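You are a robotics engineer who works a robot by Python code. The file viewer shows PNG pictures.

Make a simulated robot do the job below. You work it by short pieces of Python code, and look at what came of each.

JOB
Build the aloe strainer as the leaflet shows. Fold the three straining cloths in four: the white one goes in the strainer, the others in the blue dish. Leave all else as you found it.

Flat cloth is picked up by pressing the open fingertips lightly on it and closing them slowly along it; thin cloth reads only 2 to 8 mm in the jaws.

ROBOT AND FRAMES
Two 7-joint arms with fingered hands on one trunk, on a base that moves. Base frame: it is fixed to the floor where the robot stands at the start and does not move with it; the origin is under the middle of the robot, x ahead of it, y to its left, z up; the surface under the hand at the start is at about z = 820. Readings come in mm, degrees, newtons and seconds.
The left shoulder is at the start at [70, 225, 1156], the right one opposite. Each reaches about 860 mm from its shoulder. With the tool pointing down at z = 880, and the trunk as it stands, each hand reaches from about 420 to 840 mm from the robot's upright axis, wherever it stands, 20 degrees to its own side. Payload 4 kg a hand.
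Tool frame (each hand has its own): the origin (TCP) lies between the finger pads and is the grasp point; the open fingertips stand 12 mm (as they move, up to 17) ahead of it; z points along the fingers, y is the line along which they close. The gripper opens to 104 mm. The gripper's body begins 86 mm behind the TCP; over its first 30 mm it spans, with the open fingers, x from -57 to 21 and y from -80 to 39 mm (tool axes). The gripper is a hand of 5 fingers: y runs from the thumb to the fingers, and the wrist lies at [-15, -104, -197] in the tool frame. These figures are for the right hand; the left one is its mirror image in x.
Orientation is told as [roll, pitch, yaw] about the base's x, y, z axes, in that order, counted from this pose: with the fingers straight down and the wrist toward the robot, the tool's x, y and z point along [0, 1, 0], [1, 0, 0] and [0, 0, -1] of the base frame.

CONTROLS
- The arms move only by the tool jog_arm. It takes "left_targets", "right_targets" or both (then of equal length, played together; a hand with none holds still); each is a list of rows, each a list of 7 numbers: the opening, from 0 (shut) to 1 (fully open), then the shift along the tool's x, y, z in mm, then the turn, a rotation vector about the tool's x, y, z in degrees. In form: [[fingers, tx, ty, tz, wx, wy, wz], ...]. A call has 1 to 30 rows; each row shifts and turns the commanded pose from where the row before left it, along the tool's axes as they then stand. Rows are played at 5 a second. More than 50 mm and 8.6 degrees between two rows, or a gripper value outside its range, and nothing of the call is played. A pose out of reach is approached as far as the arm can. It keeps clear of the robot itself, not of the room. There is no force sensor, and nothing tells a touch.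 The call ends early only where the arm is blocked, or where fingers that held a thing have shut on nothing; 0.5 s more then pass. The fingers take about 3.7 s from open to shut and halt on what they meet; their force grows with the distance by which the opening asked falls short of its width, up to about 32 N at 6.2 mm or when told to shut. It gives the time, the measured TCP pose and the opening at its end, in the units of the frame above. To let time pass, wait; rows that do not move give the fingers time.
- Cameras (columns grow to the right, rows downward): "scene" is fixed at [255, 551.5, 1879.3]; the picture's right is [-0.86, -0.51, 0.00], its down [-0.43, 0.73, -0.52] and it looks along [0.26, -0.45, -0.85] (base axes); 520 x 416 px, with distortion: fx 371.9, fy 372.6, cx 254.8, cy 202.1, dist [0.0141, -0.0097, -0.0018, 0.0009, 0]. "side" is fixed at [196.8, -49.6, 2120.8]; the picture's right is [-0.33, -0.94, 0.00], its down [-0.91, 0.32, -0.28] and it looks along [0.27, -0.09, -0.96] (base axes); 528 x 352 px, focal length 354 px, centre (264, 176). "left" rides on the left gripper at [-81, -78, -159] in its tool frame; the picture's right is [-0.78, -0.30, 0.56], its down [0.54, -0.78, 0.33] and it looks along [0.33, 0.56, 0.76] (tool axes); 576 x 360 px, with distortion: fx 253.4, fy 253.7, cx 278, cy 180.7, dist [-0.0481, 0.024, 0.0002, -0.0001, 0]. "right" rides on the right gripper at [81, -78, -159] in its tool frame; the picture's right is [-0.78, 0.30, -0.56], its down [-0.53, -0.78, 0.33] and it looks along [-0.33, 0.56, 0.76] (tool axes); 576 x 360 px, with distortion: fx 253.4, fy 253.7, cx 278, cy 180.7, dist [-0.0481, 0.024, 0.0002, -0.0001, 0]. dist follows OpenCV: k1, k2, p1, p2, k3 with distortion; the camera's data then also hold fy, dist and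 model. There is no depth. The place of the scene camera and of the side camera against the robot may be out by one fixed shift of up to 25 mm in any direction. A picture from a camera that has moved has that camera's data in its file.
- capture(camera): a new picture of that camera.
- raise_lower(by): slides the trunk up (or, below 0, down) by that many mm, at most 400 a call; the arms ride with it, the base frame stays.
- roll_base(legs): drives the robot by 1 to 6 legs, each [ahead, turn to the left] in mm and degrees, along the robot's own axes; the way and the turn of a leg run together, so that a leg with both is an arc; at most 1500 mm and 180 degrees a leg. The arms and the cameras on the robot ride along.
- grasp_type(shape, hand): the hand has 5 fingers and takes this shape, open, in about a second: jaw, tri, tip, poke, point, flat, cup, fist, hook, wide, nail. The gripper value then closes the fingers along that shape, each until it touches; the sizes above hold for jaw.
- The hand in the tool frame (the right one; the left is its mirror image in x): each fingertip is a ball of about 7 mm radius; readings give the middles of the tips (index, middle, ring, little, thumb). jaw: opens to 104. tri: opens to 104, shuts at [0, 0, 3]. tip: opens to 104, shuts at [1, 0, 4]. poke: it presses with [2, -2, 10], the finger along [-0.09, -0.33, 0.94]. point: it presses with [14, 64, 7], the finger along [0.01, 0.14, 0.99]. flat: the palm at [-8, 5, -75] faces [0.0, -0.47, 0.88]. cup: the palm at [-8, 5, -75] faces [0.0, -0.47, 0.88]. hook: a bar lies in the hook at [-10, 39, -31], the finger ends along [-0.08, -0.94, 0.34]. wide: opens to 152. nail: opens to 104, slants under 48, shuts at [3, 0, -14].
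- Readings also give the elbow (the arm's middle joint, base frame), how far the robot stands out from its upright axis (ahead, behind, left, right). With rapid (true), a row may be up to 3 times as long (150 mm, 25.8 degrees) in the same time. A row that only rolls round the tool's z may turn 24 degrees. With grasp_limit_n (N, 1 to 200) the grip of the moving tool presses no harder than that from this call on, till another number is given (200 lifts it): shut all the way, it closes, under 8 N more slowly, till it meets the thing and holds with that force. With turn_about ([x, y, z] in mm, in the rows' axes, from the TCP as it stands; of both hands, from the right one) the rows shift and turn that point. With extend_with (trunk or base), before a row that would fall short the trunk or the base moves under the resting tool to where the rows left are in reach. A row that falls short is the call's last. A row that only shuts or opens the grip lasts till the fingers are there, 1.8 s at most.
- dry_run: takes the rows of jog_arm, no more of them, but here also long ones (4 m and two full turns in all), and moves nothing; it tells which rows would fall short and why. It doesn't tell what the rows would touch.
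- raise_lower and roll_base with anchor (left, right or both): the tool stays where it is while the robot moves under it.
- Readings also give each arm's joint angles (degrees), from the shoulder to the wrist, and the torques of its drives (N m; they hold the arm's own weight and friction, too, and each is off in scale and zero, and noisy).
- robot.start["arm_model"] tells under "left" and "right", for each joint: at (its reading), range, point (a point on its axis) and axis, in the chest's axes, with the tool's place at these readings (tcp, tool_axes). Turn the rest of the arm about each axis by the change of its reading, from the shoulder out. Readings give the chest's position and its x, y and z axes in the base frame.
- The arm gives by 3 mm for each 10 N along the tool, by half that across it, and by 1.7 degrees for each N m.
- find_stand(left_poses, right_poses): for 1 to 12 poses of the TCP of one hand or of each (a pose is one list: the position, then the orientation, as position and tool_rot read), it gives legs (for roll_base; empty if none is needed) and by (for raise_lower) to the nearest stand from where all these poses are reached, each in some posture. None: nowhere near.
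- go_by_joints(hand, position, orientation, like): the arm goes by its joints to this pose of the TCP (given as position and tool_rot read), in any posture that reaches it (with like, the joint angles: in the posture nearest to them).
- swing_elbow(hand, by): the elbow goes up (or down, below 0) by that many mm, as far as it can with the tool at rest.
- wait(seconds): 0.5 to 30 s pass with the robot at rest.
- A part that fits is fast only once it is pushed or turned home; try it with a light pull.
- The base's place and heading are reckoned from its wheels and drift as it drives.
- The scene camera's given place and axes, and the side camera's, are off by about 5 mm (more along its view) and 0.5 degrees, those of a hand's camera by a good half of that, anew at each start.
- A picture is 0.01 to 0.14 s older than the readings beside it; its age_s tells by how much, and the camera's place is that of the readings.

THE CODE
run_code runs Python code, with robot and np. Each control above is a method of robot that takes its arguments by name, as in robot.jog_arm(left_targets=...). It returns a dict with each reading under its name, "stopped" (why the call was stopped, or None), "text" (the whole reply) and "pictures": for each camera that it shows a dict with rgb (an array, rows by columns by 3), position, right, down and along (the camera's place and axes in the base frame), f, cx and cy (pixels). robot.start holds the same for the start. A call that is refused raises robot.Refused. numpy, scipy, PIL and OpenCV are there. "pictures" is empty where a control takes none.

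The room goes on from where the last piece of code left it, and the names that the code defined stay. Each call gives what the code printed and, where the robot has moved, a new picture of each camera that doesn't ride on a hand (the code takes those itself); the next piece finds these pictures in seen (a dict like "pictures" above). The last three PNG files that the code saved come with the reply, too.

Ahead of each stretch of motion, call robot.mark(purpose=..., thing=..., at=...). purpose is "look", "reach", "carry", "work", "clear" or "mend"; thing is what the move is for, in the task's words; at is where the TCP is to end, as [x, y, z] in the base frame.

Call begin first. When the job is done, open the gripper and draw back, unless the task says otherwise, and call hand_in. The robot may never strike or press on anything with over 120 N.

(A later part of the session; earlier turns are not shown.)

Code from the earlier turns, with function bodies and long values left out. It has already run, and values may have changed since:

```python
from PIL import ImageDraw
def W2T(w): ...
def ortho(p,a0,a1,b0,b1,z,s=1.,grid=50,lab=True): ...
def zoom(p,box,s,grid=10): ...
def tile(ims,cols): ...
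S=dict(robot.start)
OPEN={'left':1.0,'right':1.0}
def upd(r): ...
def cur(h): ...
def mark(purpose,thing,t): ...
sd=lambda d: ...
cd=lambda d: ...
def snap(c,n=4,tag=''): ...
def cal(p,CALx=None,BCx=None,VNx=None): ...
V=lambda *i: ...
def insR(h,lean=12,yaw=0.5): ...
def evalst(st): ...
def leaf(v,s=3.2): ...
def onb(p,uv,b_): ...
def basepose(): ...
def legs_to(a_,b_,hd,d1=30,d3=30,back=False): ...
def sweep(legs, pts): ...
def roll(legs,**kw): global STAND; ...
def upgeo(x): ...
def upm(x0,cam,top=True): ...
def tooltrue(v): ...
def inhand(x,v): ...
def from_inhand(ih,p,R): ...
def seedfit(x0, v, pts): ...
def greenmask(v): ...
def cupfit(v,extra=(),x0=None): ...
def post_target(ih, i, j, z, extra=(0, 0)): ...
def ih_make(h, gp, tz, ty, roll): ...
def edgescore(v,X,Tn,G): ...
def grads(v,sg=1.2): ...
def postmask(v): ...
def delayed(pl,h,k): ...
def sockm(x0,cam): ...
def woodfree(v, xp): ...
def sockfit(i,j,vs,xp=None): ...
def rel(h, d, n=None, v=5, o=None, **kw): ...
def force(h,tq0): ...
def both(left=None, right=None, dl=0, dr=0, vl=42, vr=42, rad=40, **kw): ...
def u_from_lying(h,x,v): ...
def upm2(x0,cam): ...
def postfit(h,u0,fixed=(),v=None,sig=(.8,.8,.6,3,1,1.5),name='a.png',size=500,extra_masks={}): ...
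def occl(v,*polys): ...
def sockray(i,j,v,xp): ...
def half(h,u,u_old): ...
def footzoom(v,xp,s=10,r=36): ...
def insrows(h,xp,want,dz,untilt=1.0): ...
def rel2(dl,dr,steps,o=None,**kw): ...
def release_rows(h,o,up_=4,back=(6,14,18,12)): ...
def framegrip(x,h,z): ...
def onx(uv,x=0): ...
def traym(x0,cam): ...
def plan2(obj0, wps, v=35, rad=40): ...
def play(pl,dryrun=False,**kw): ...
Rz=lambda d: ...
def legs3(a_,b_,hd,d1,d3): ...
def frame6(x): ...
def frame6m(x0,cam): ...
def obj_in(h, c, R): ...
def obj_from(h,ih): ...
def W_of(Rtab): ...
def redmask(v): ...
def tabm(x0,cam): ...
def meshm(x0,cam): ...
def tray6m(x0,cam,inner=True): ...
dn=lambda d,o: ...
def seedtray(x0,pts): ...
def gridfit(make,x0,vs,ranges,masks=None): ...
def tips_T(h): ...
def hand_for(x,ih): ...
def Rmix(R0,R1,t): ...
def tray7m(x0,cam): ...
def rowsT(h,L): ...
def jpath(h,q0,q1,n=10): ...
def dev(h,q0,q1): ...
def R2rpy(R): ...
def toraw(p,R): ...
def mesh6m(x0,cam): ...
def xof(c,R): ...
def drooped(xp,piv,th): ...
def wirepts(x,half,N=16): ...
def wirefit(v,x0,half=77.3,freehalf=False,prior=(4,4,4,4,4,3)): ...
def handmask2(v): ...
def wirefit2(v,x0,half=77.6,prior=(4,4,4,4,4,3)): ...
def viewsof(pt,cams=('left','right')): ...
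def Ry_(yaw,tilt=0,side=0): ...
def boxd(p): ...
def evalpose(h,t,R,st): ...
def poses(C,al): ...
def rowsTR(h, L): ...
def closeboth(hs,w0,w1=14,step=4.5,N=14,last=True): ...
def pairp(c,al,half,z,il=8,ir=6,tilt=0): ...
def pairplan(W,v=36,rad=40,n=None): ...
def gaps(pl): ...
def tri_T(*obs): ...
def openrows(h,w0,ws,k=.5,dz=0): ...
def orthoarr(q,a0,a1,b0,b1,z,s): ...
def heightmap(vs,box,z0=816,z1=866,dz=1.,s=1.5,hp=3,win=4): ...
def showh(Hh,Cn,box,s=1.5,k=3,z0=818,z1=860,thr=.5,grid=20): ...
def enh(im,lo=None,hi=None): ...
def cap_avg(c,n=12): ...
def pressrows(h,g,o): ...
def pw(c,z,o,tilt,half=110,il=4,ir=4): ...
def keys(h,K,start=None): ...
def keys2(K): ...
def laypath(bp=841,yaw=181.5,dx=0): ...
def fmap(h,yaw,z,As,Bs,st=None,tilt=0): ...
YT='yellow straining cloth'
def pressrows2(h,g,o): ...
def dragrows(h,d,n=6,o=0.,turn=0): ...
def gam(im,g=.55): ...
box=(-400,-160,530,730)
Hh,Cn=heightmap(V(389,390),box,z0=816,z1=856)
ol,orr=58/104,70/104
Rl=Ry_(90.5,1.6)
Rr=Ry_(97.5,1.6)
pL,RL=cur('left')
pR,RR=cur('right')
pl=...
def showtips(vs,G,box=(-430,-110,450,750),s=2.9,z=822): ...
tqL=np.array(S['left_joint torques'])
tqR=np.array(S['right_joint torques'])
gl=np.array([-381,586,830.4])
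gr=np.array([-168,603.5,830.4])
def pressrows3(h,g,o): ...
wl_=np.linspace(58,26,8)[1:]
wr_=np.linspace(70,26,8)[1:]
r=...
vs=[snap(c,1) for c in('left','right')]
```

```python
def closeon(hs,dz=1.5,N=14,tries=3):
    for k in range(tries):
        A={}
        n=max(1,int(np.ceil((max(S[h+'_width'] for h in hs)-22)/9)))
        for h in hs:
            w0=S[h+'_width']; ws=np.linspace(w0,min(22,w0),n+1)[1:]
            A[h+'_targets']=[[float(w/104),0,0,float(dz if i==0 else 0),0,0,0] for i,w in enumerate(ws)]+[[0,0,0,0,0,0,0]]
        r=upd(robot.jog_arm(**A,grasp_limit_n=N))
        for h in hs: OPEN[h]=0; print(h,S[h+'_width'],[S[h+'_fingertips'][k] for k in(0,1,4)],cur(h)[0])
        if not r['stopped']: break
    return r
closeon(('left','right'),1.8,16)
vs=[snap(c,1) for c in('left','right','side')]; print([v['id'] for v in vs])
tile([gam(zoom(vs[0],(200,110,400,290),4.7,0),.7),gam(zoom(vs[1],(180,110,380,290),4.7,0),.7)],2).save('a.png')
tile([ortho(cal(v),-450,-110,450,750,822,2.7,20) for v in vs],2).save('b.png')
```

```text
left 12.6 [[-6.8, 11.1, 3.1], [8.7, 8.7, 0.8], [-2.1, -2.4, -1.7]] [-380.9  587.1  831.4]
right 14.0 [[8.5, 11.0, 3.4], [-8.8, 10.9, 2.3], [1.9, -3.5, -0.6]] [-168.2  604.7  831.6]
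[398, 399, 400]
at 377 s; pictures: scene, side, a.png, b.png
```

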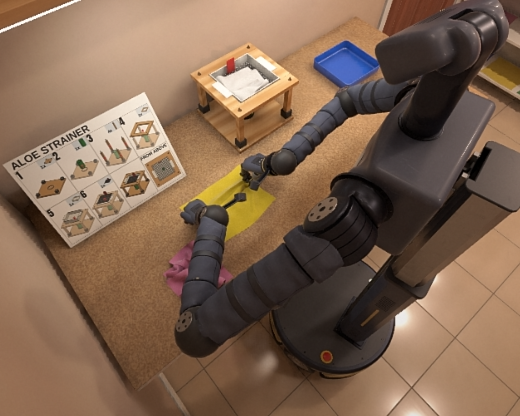

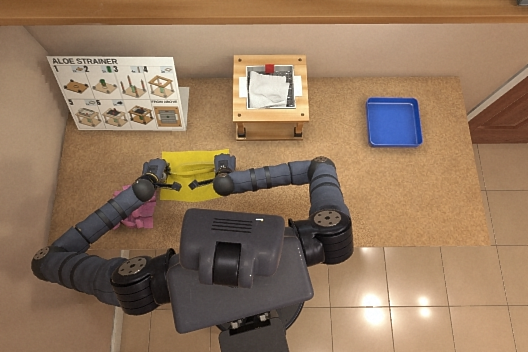

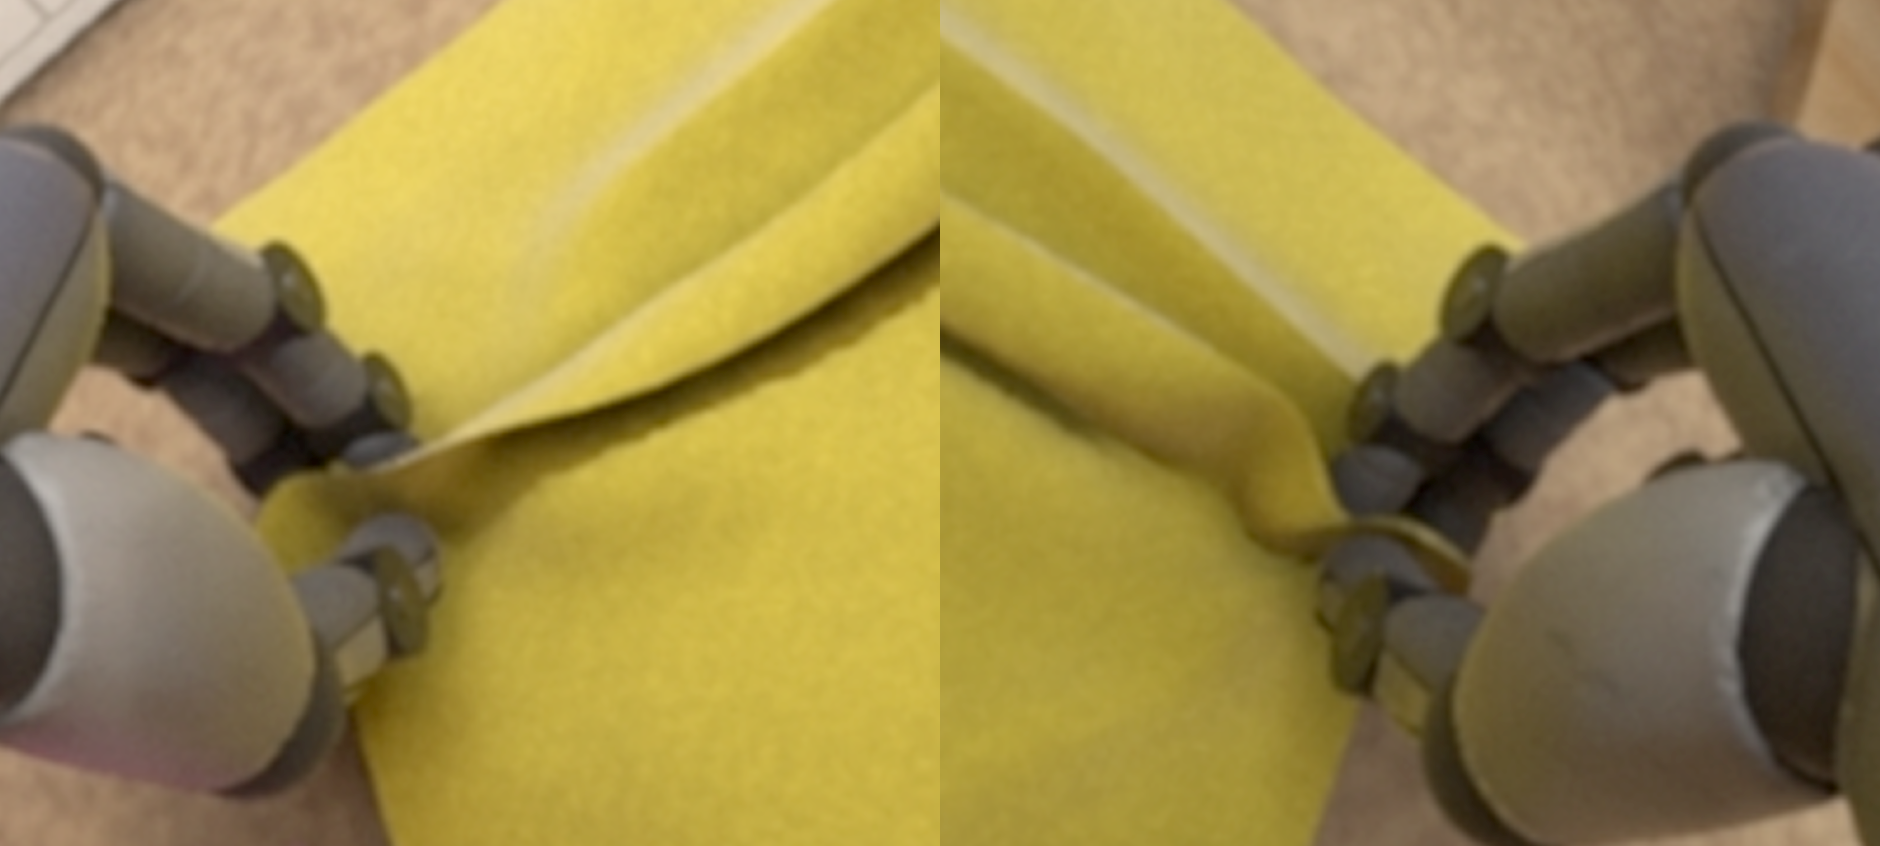

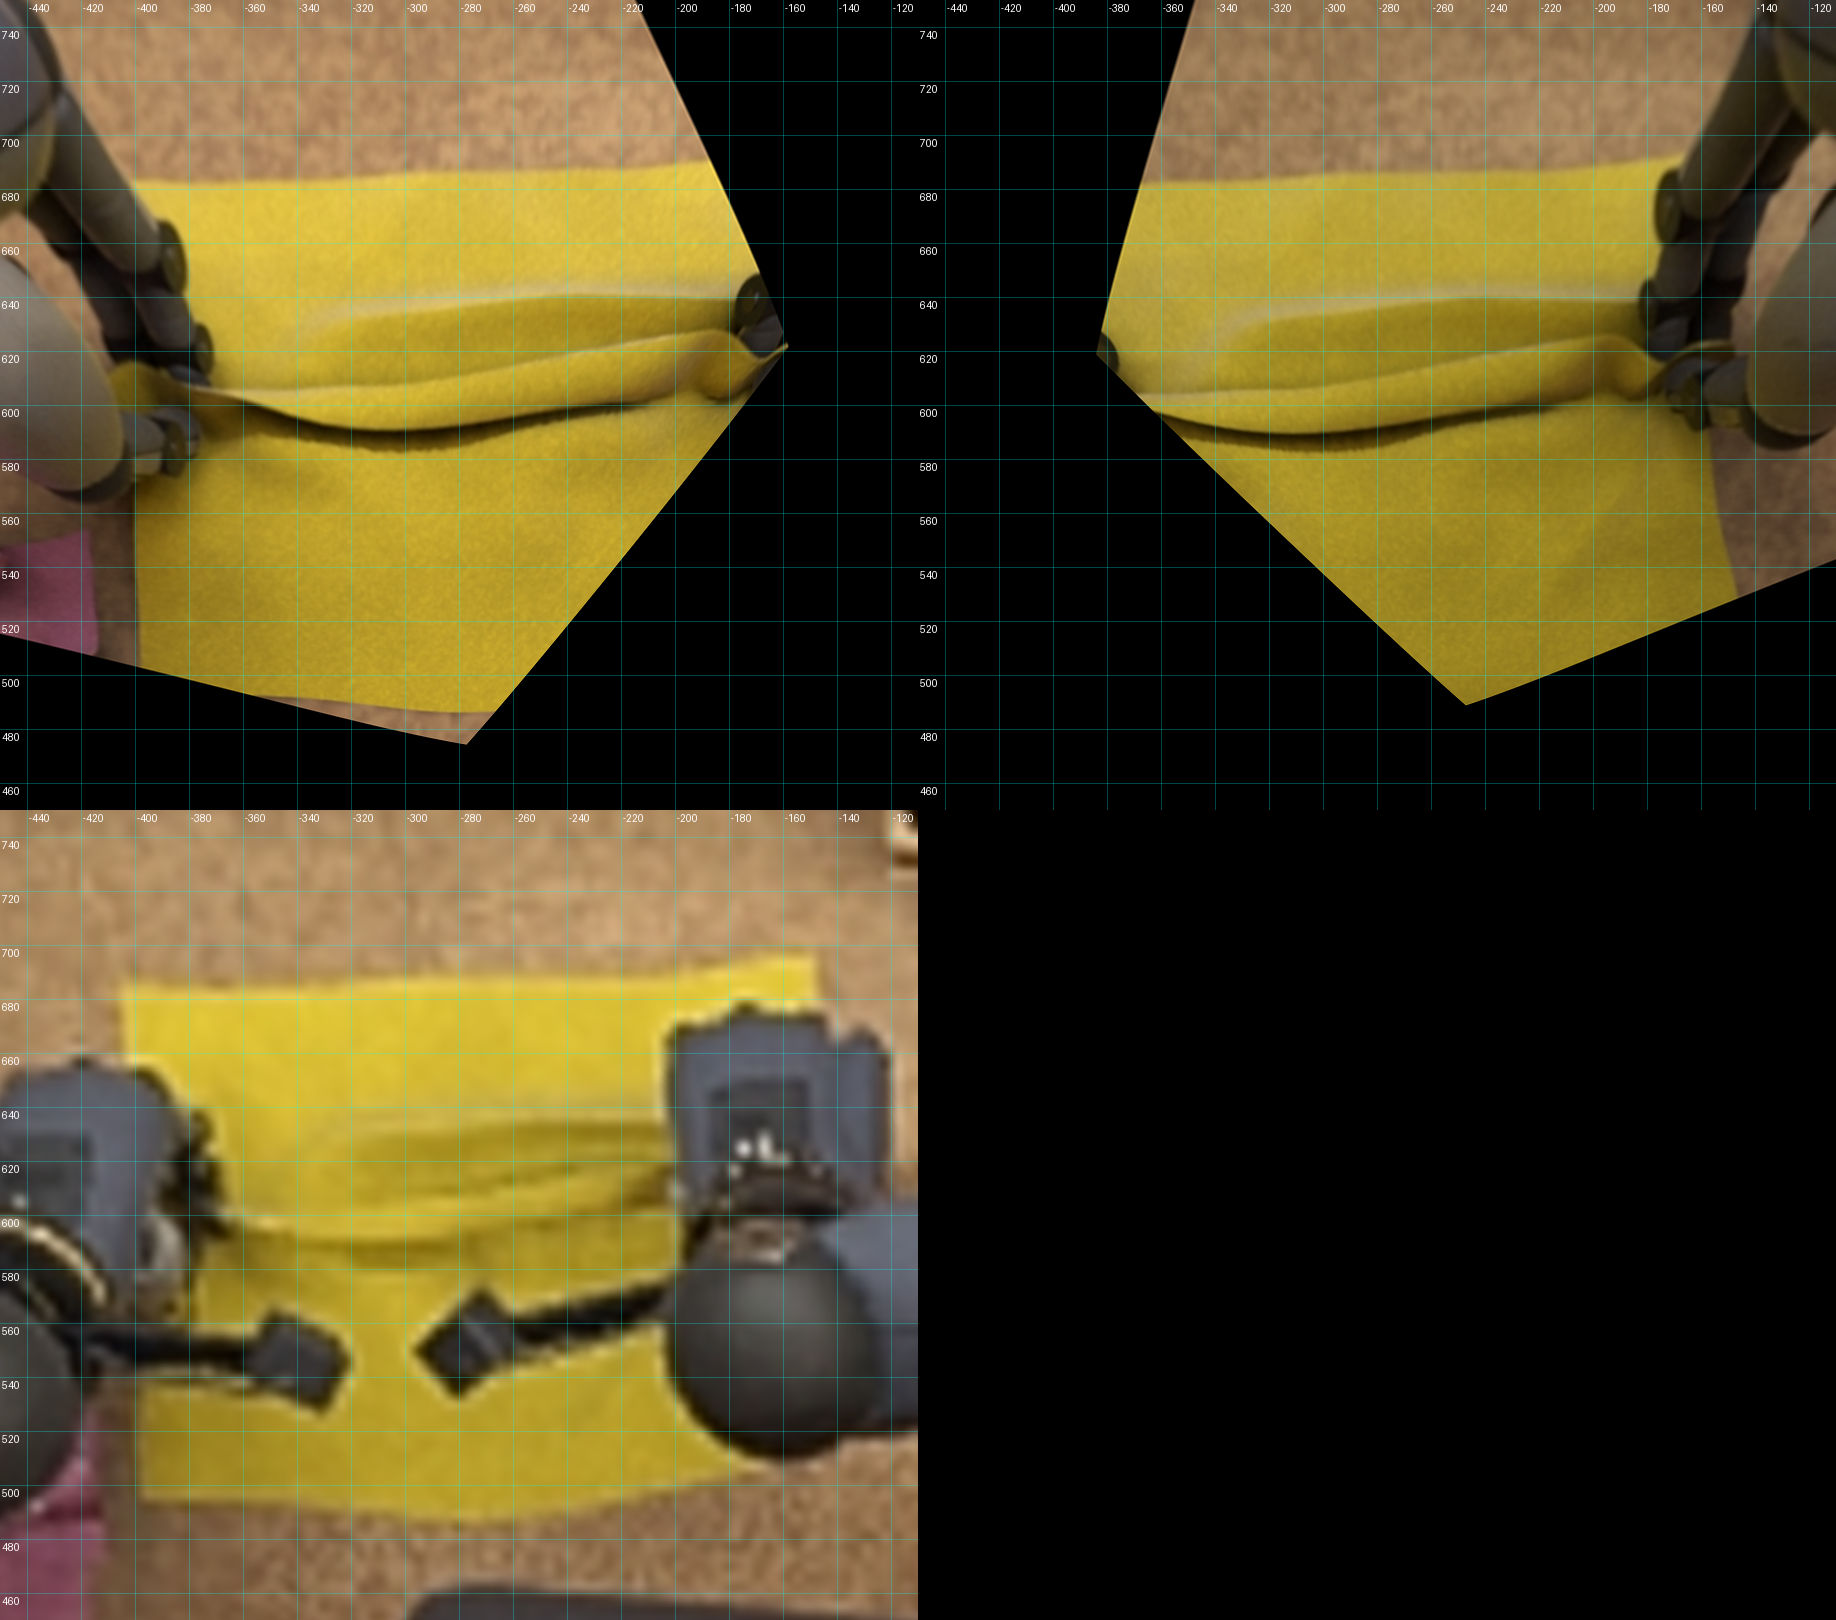

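```python
c0=(cur('left')[0]+cur('right')[0])/2
AL=4.5; fv=np.array([-sd(AL),cd(AL),0]); C0=np.array([-277,678,0.])
W=[(c0[:2]+[0,2],4.7,108,862,4,3),(c0[:2]+[-1,30],AL,110,935,4,4),(C0[:2],AL,111,968,4,4)]
pl=pairplan(W,v=24,rad=35); gaps(pl)
if play(pl,True):
    mark('work',YT,pl['right'][1][-1][0])
    r=play(pl)
    for h in('left','right'): print(h,S[h+'_width'],[S[h+'_fingertips'][k] for k in(0,1,4)])
    vs=[snap(c,1) for c in('left','right','side','scene')]; print([v['id'] for v in vs])
    tile([zoom(vs[0],(200,0,576,330),2.4,0),zoom(vs[1],(0,0,376,330),2.4,0),zoom(vs[2],(130,110,270,220),6.4,0),zoom(vs[3],(170,110,310,230),6.4,0)],2).save('a.png')
```

```text
spacing [213, 214, 216, 217, 218, 219, 220, 221, 221, 222, 222] cam min 62
10 every row is in reach
left track: max err 0.0 min margin 24 q end [ 55  52 -64 112  45 -67  44] elbow end [-584.  314. 1147.] min elbow z 1120
right track: max err 0.0 min margin 16 q end [ 76  23 -93 109  38 -89  94] elbow end [ 171.  628. 1187.] min elbow z 1031
left at [-387.6  668.8  967.9] off [ 0.  -0.5 -0.1] ang 0.2 w 3.6 q [58, 53, -68, 112, 45, -65, 46] elb [-585.0, 314.0, 1157.0]
right at [-166.6  687.   967.6] off [-0.3  0.3 -0.4] ang 0.2 w 4.3 q [56, 20, -71, 109, 24, -99, 77] elb [171.0, 583.0, 1093.0]
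left 3.6 [[-9.3, 9.8, 3.8], [9.3, 6.7, 1.6], [-1.7, -1.8, 1.3]]
right 4.3 [[9.1, 9.7, 3.6], [-10.1, 6.5, 2.8], [1.7, -3.5, -0.3]]
[401, 402, 403, 404]
at 380 s; pictures: scene, side, a.png
```

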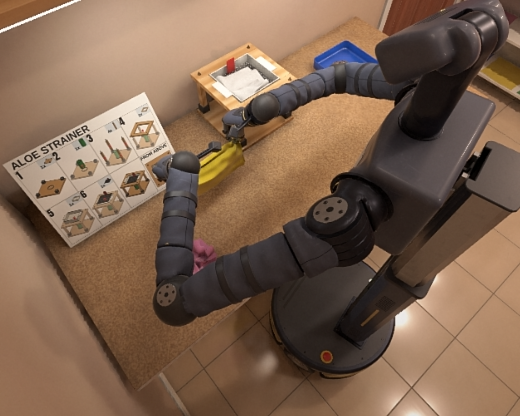

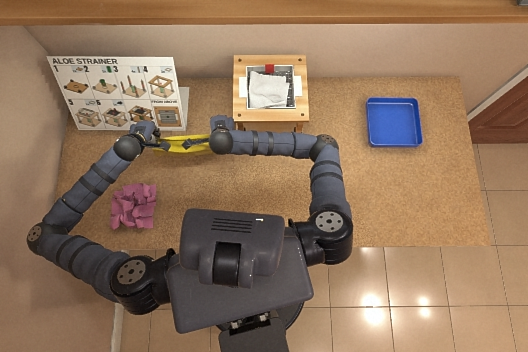

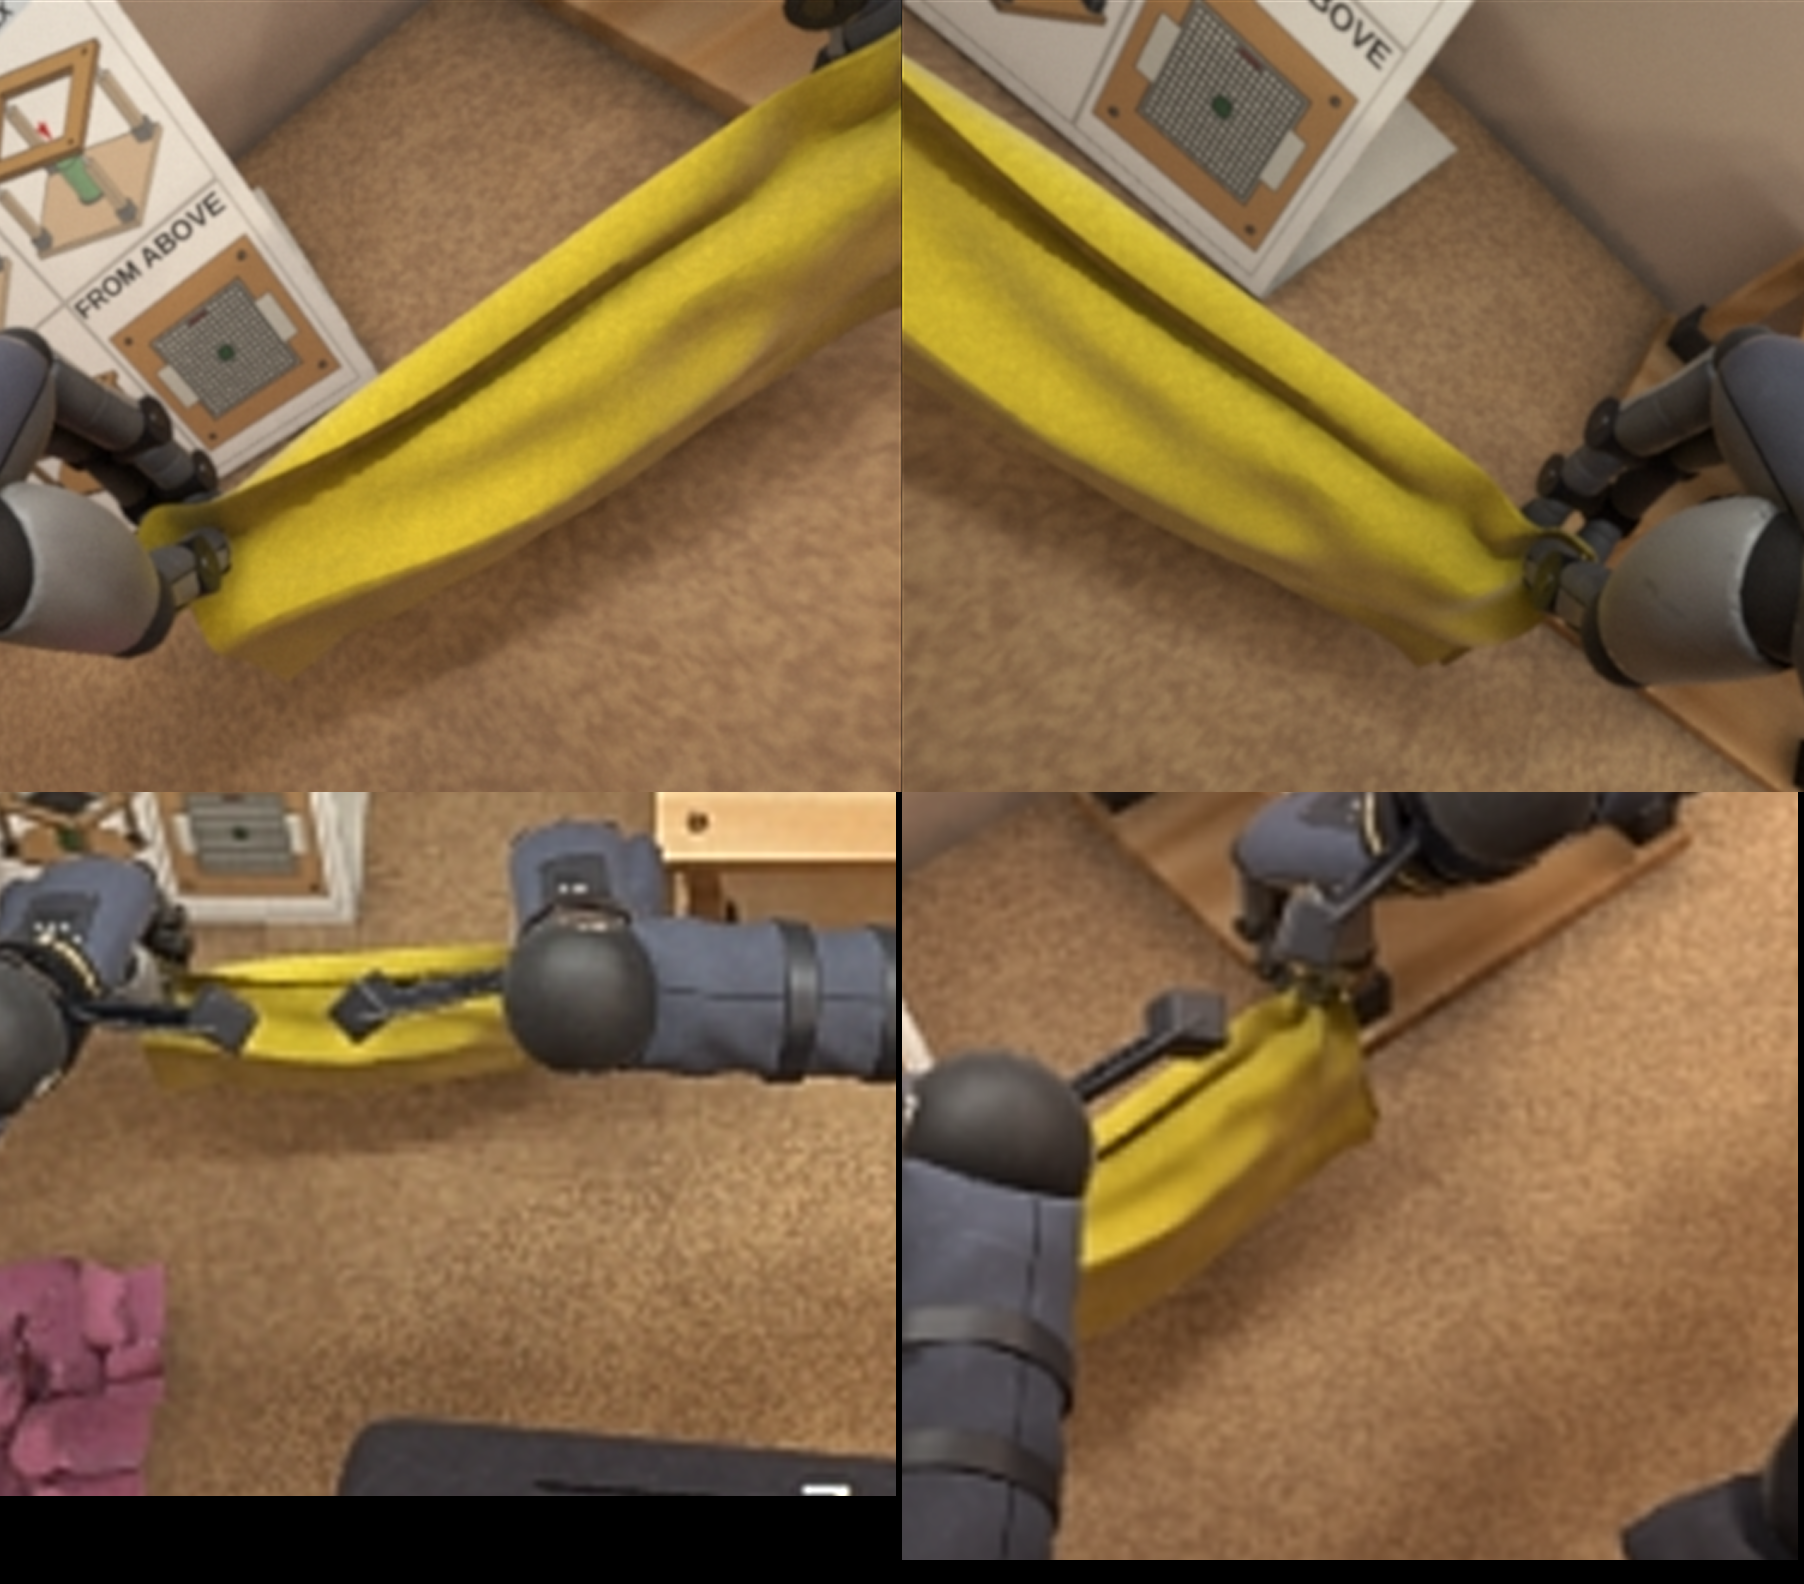

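```python
print(tri_T((401,(320.8,282.5)),(403,(155,158))), tri_T((402,(218,277)),(404,(243.9,164.4))))
W=[(C0-14*fv,AL,111,936,4,4,0),(C0-68*fv,AL,111,912,4,4,8),(C0-125*fv,AL,111,876,4,4,20),(C0-166*fv,AL,111,850,4,4,28)]
pl=pairplan(W,v=20,rad=30); gaps(pl); play(pl,True)
```

```text
(array([-411.8,  638.8,  874. ]), array([0.5, 0.5])) (array([-148.7,  667.6,  848. ]), array([0.4, 0.4]))
spacing [222, 222, 222, 222, 222, 222, 222, 222, 222, 222, 222, 222, 222, 222] cam min 72
13 every row is in reach
left track: max err 0.0 min margin 15 q end [ -4  67 -56 126 -49 -44 100] elbow end [-586.  129. 1120.] min elbow z 1120
right track: max err 0.0 min margin 8 q end [  0  14 -73 114 -59 -85  76] elbow end [197. 330. 939.] min elbow z 939
at 381 s; pictures: scene, side
```

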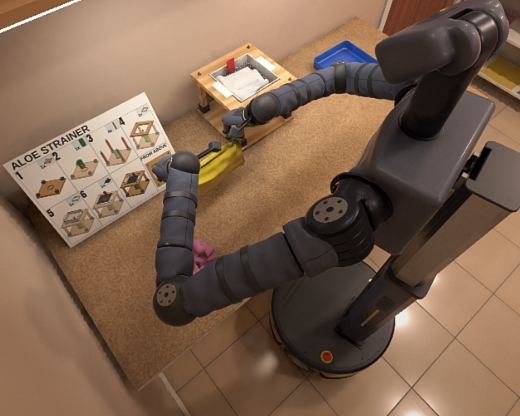

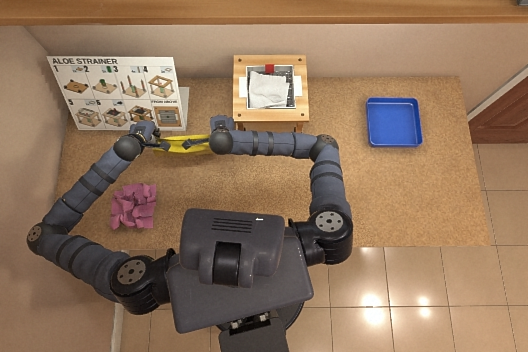

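```python
mark('work',YT,pl['right'][1][-1][0])
r=play(pl)
for h in('left','right'): print(h,S[h+'_width'],[S[h+'_fingertips'][k] for k in(0,1,4)])
vs=[snap(c,1) for c in('left','right','side','scene')]; print([v['id'] for v in vs])
tile([ortho(cal(v),-450,-90,440,700,824,2.6,20) for v in vs],2).save('a.png')
tile([zoom(vs[0],(200,0,576,330),2.4,0),zoom(vs[1],(0,0,376,330),2.4,0)],2).save('b.png')
```

```text
left at [-375.4  503.8  849.9] off [-0.8  0.  -0.1] ang 0.3 w 3.2 q [7, 69, -68, 126, -49, -48, 104] elb [-595.0, 148.0, 1131.0]
right at [-153.   520.6  850.3] off [ 0.3 -0.6  0.3] ang 0.3 w 4.3 q [31, 15, -103, 114, -37, -110, 97] elb [168.0, 477.0, 984.0]
left 3.2 [[-8.6, 8.9, 4.4], [9.3, 6.7, 1.6], [-1.7, -1.8, 1.3]]
right 4.3 [[9.1, 9.7, 3.6], [-8.7, 6.5, 2.9], [1.7, -3.5, -0.3]]
[405, 406, 407, 408]
at 384 s; pictures: scene, side, a.png, b.png
```

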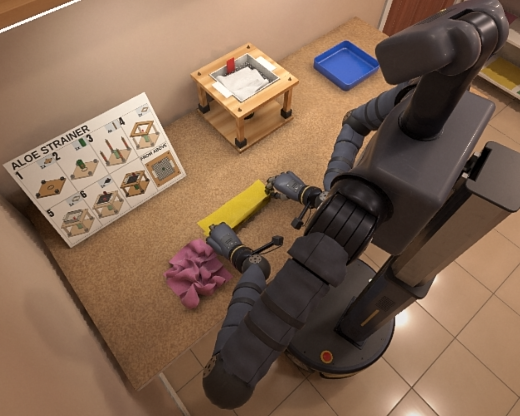

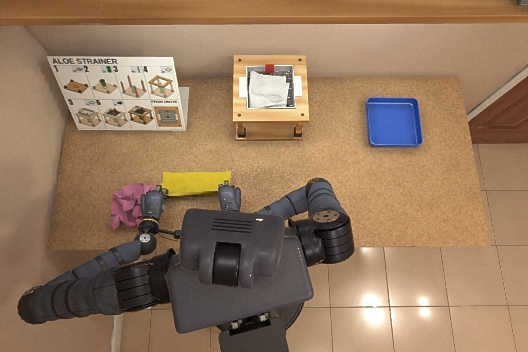

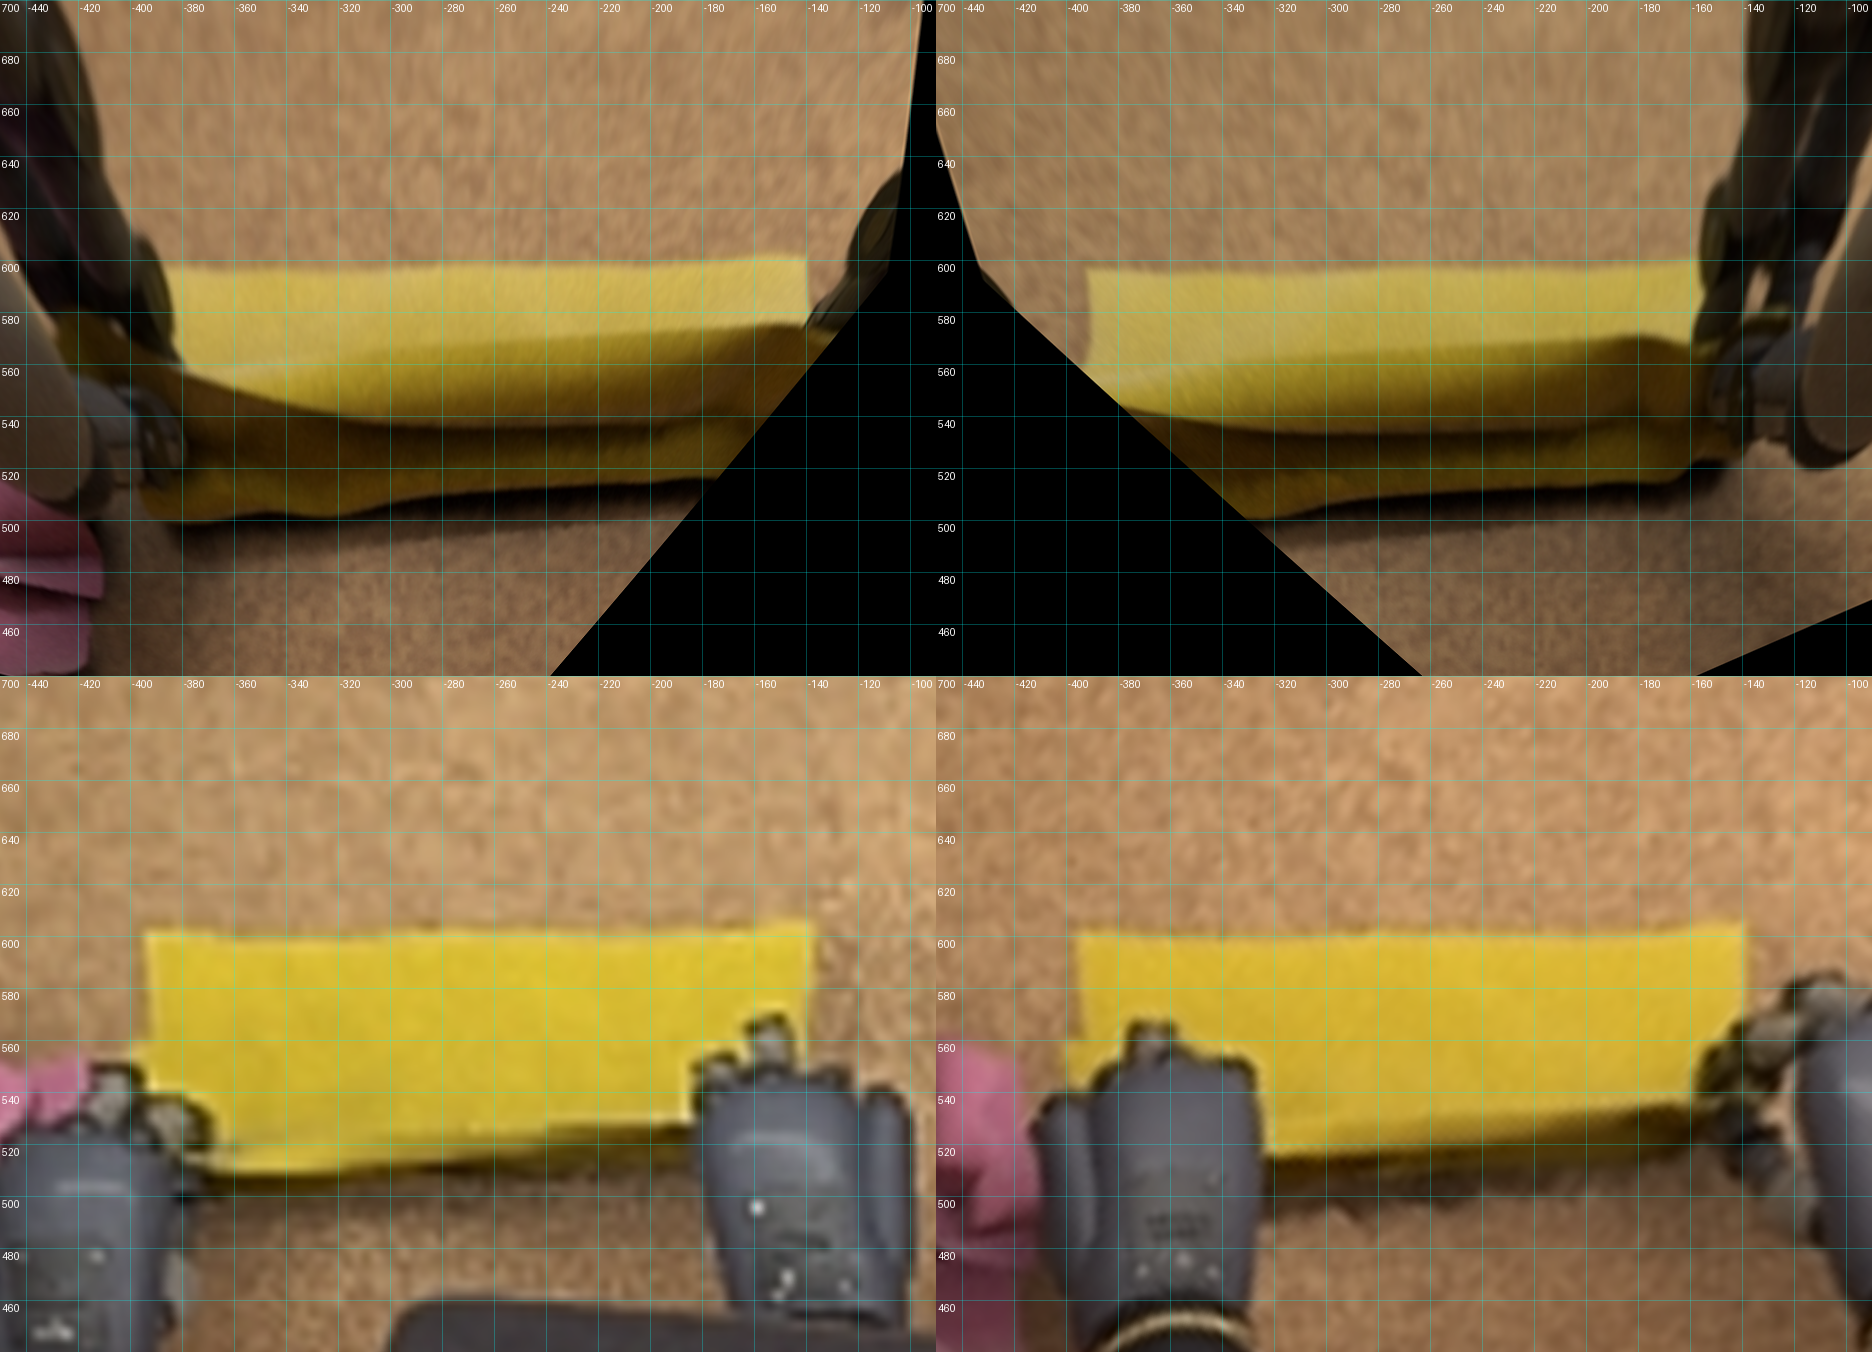

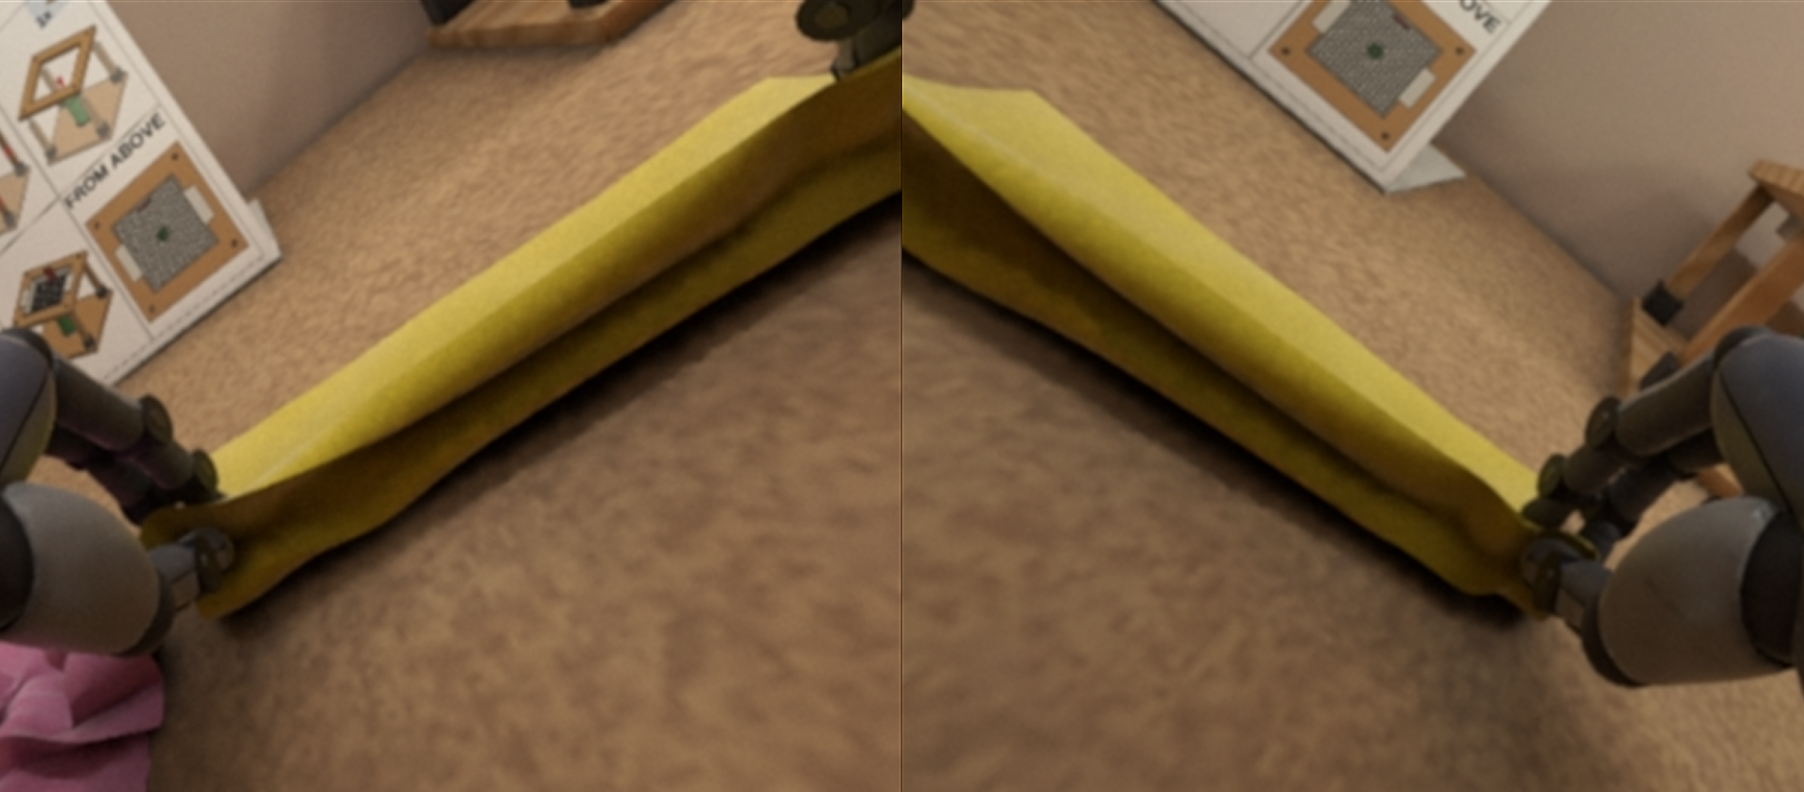

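```python
c0=(cur('left')[0]+cur('right')[0])/2; c0[2]=0
pl=keys2([(3,pw(c0-5*fv,846,0,5,111)),(2,pw(c0-12*fv,843,.12,0,111)),(3,pw(c0-26*fv,842,.33,-3,111)),(5,pw(c0-62*fv,839,.36,-4,111))]); gaps(pl)
if play(pl,True):
    mark('work',YT,pl['right'][1][-1][0])
    play(pl)
    vs=[snap(c,1) for c in('left','right','side','scene')]; print([v['id'] for v in vs])
    tile([ortho(cal(v),-450,-90,400,660,824,2.6,20) for v in vs],2).save('a.png')
    tile([zoom(vs[0],(200,0,576,330),2.4,0),zoom(vs[1],(0,0,376,330),2.4,0)],2).save('b.png')
```

```text
spacing [223, 223, 222, 222, 222, 222, 222, 222, 222, 222, 222, 222, 222, 222] cam min 70
13 every row is in reach
left track: max err 0.0 min margin 9 q end [ 14  72 -64 135   9 -55  66] elbow end [-605.  160. 1150.] min elbow z 1137
right track: max err 0.0 min margin 16 q end [-13   1 -55 122 -37 -93  49] elbow end [144. 246. 938.] min elbow z 933
left at [-370.6  442.   839.2] off [-0.5  0.3  0.2] ang 0.4 w 36.4 q [24, 73, -76, 135, 7, -54, 71] elb [-609.0, 172.0, 1162.0]
right at [-148.7  460.   839.2] off [-0.1  0.9  0.2] ang 0.1 w 36.0 q [24, 15, -85, 122, -8, -109, 88] elb [174.0, 447.0, 969.0]
[409, 410, 411, 412]
at 387 s; pictures: scene, side, a.png, b.png
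```

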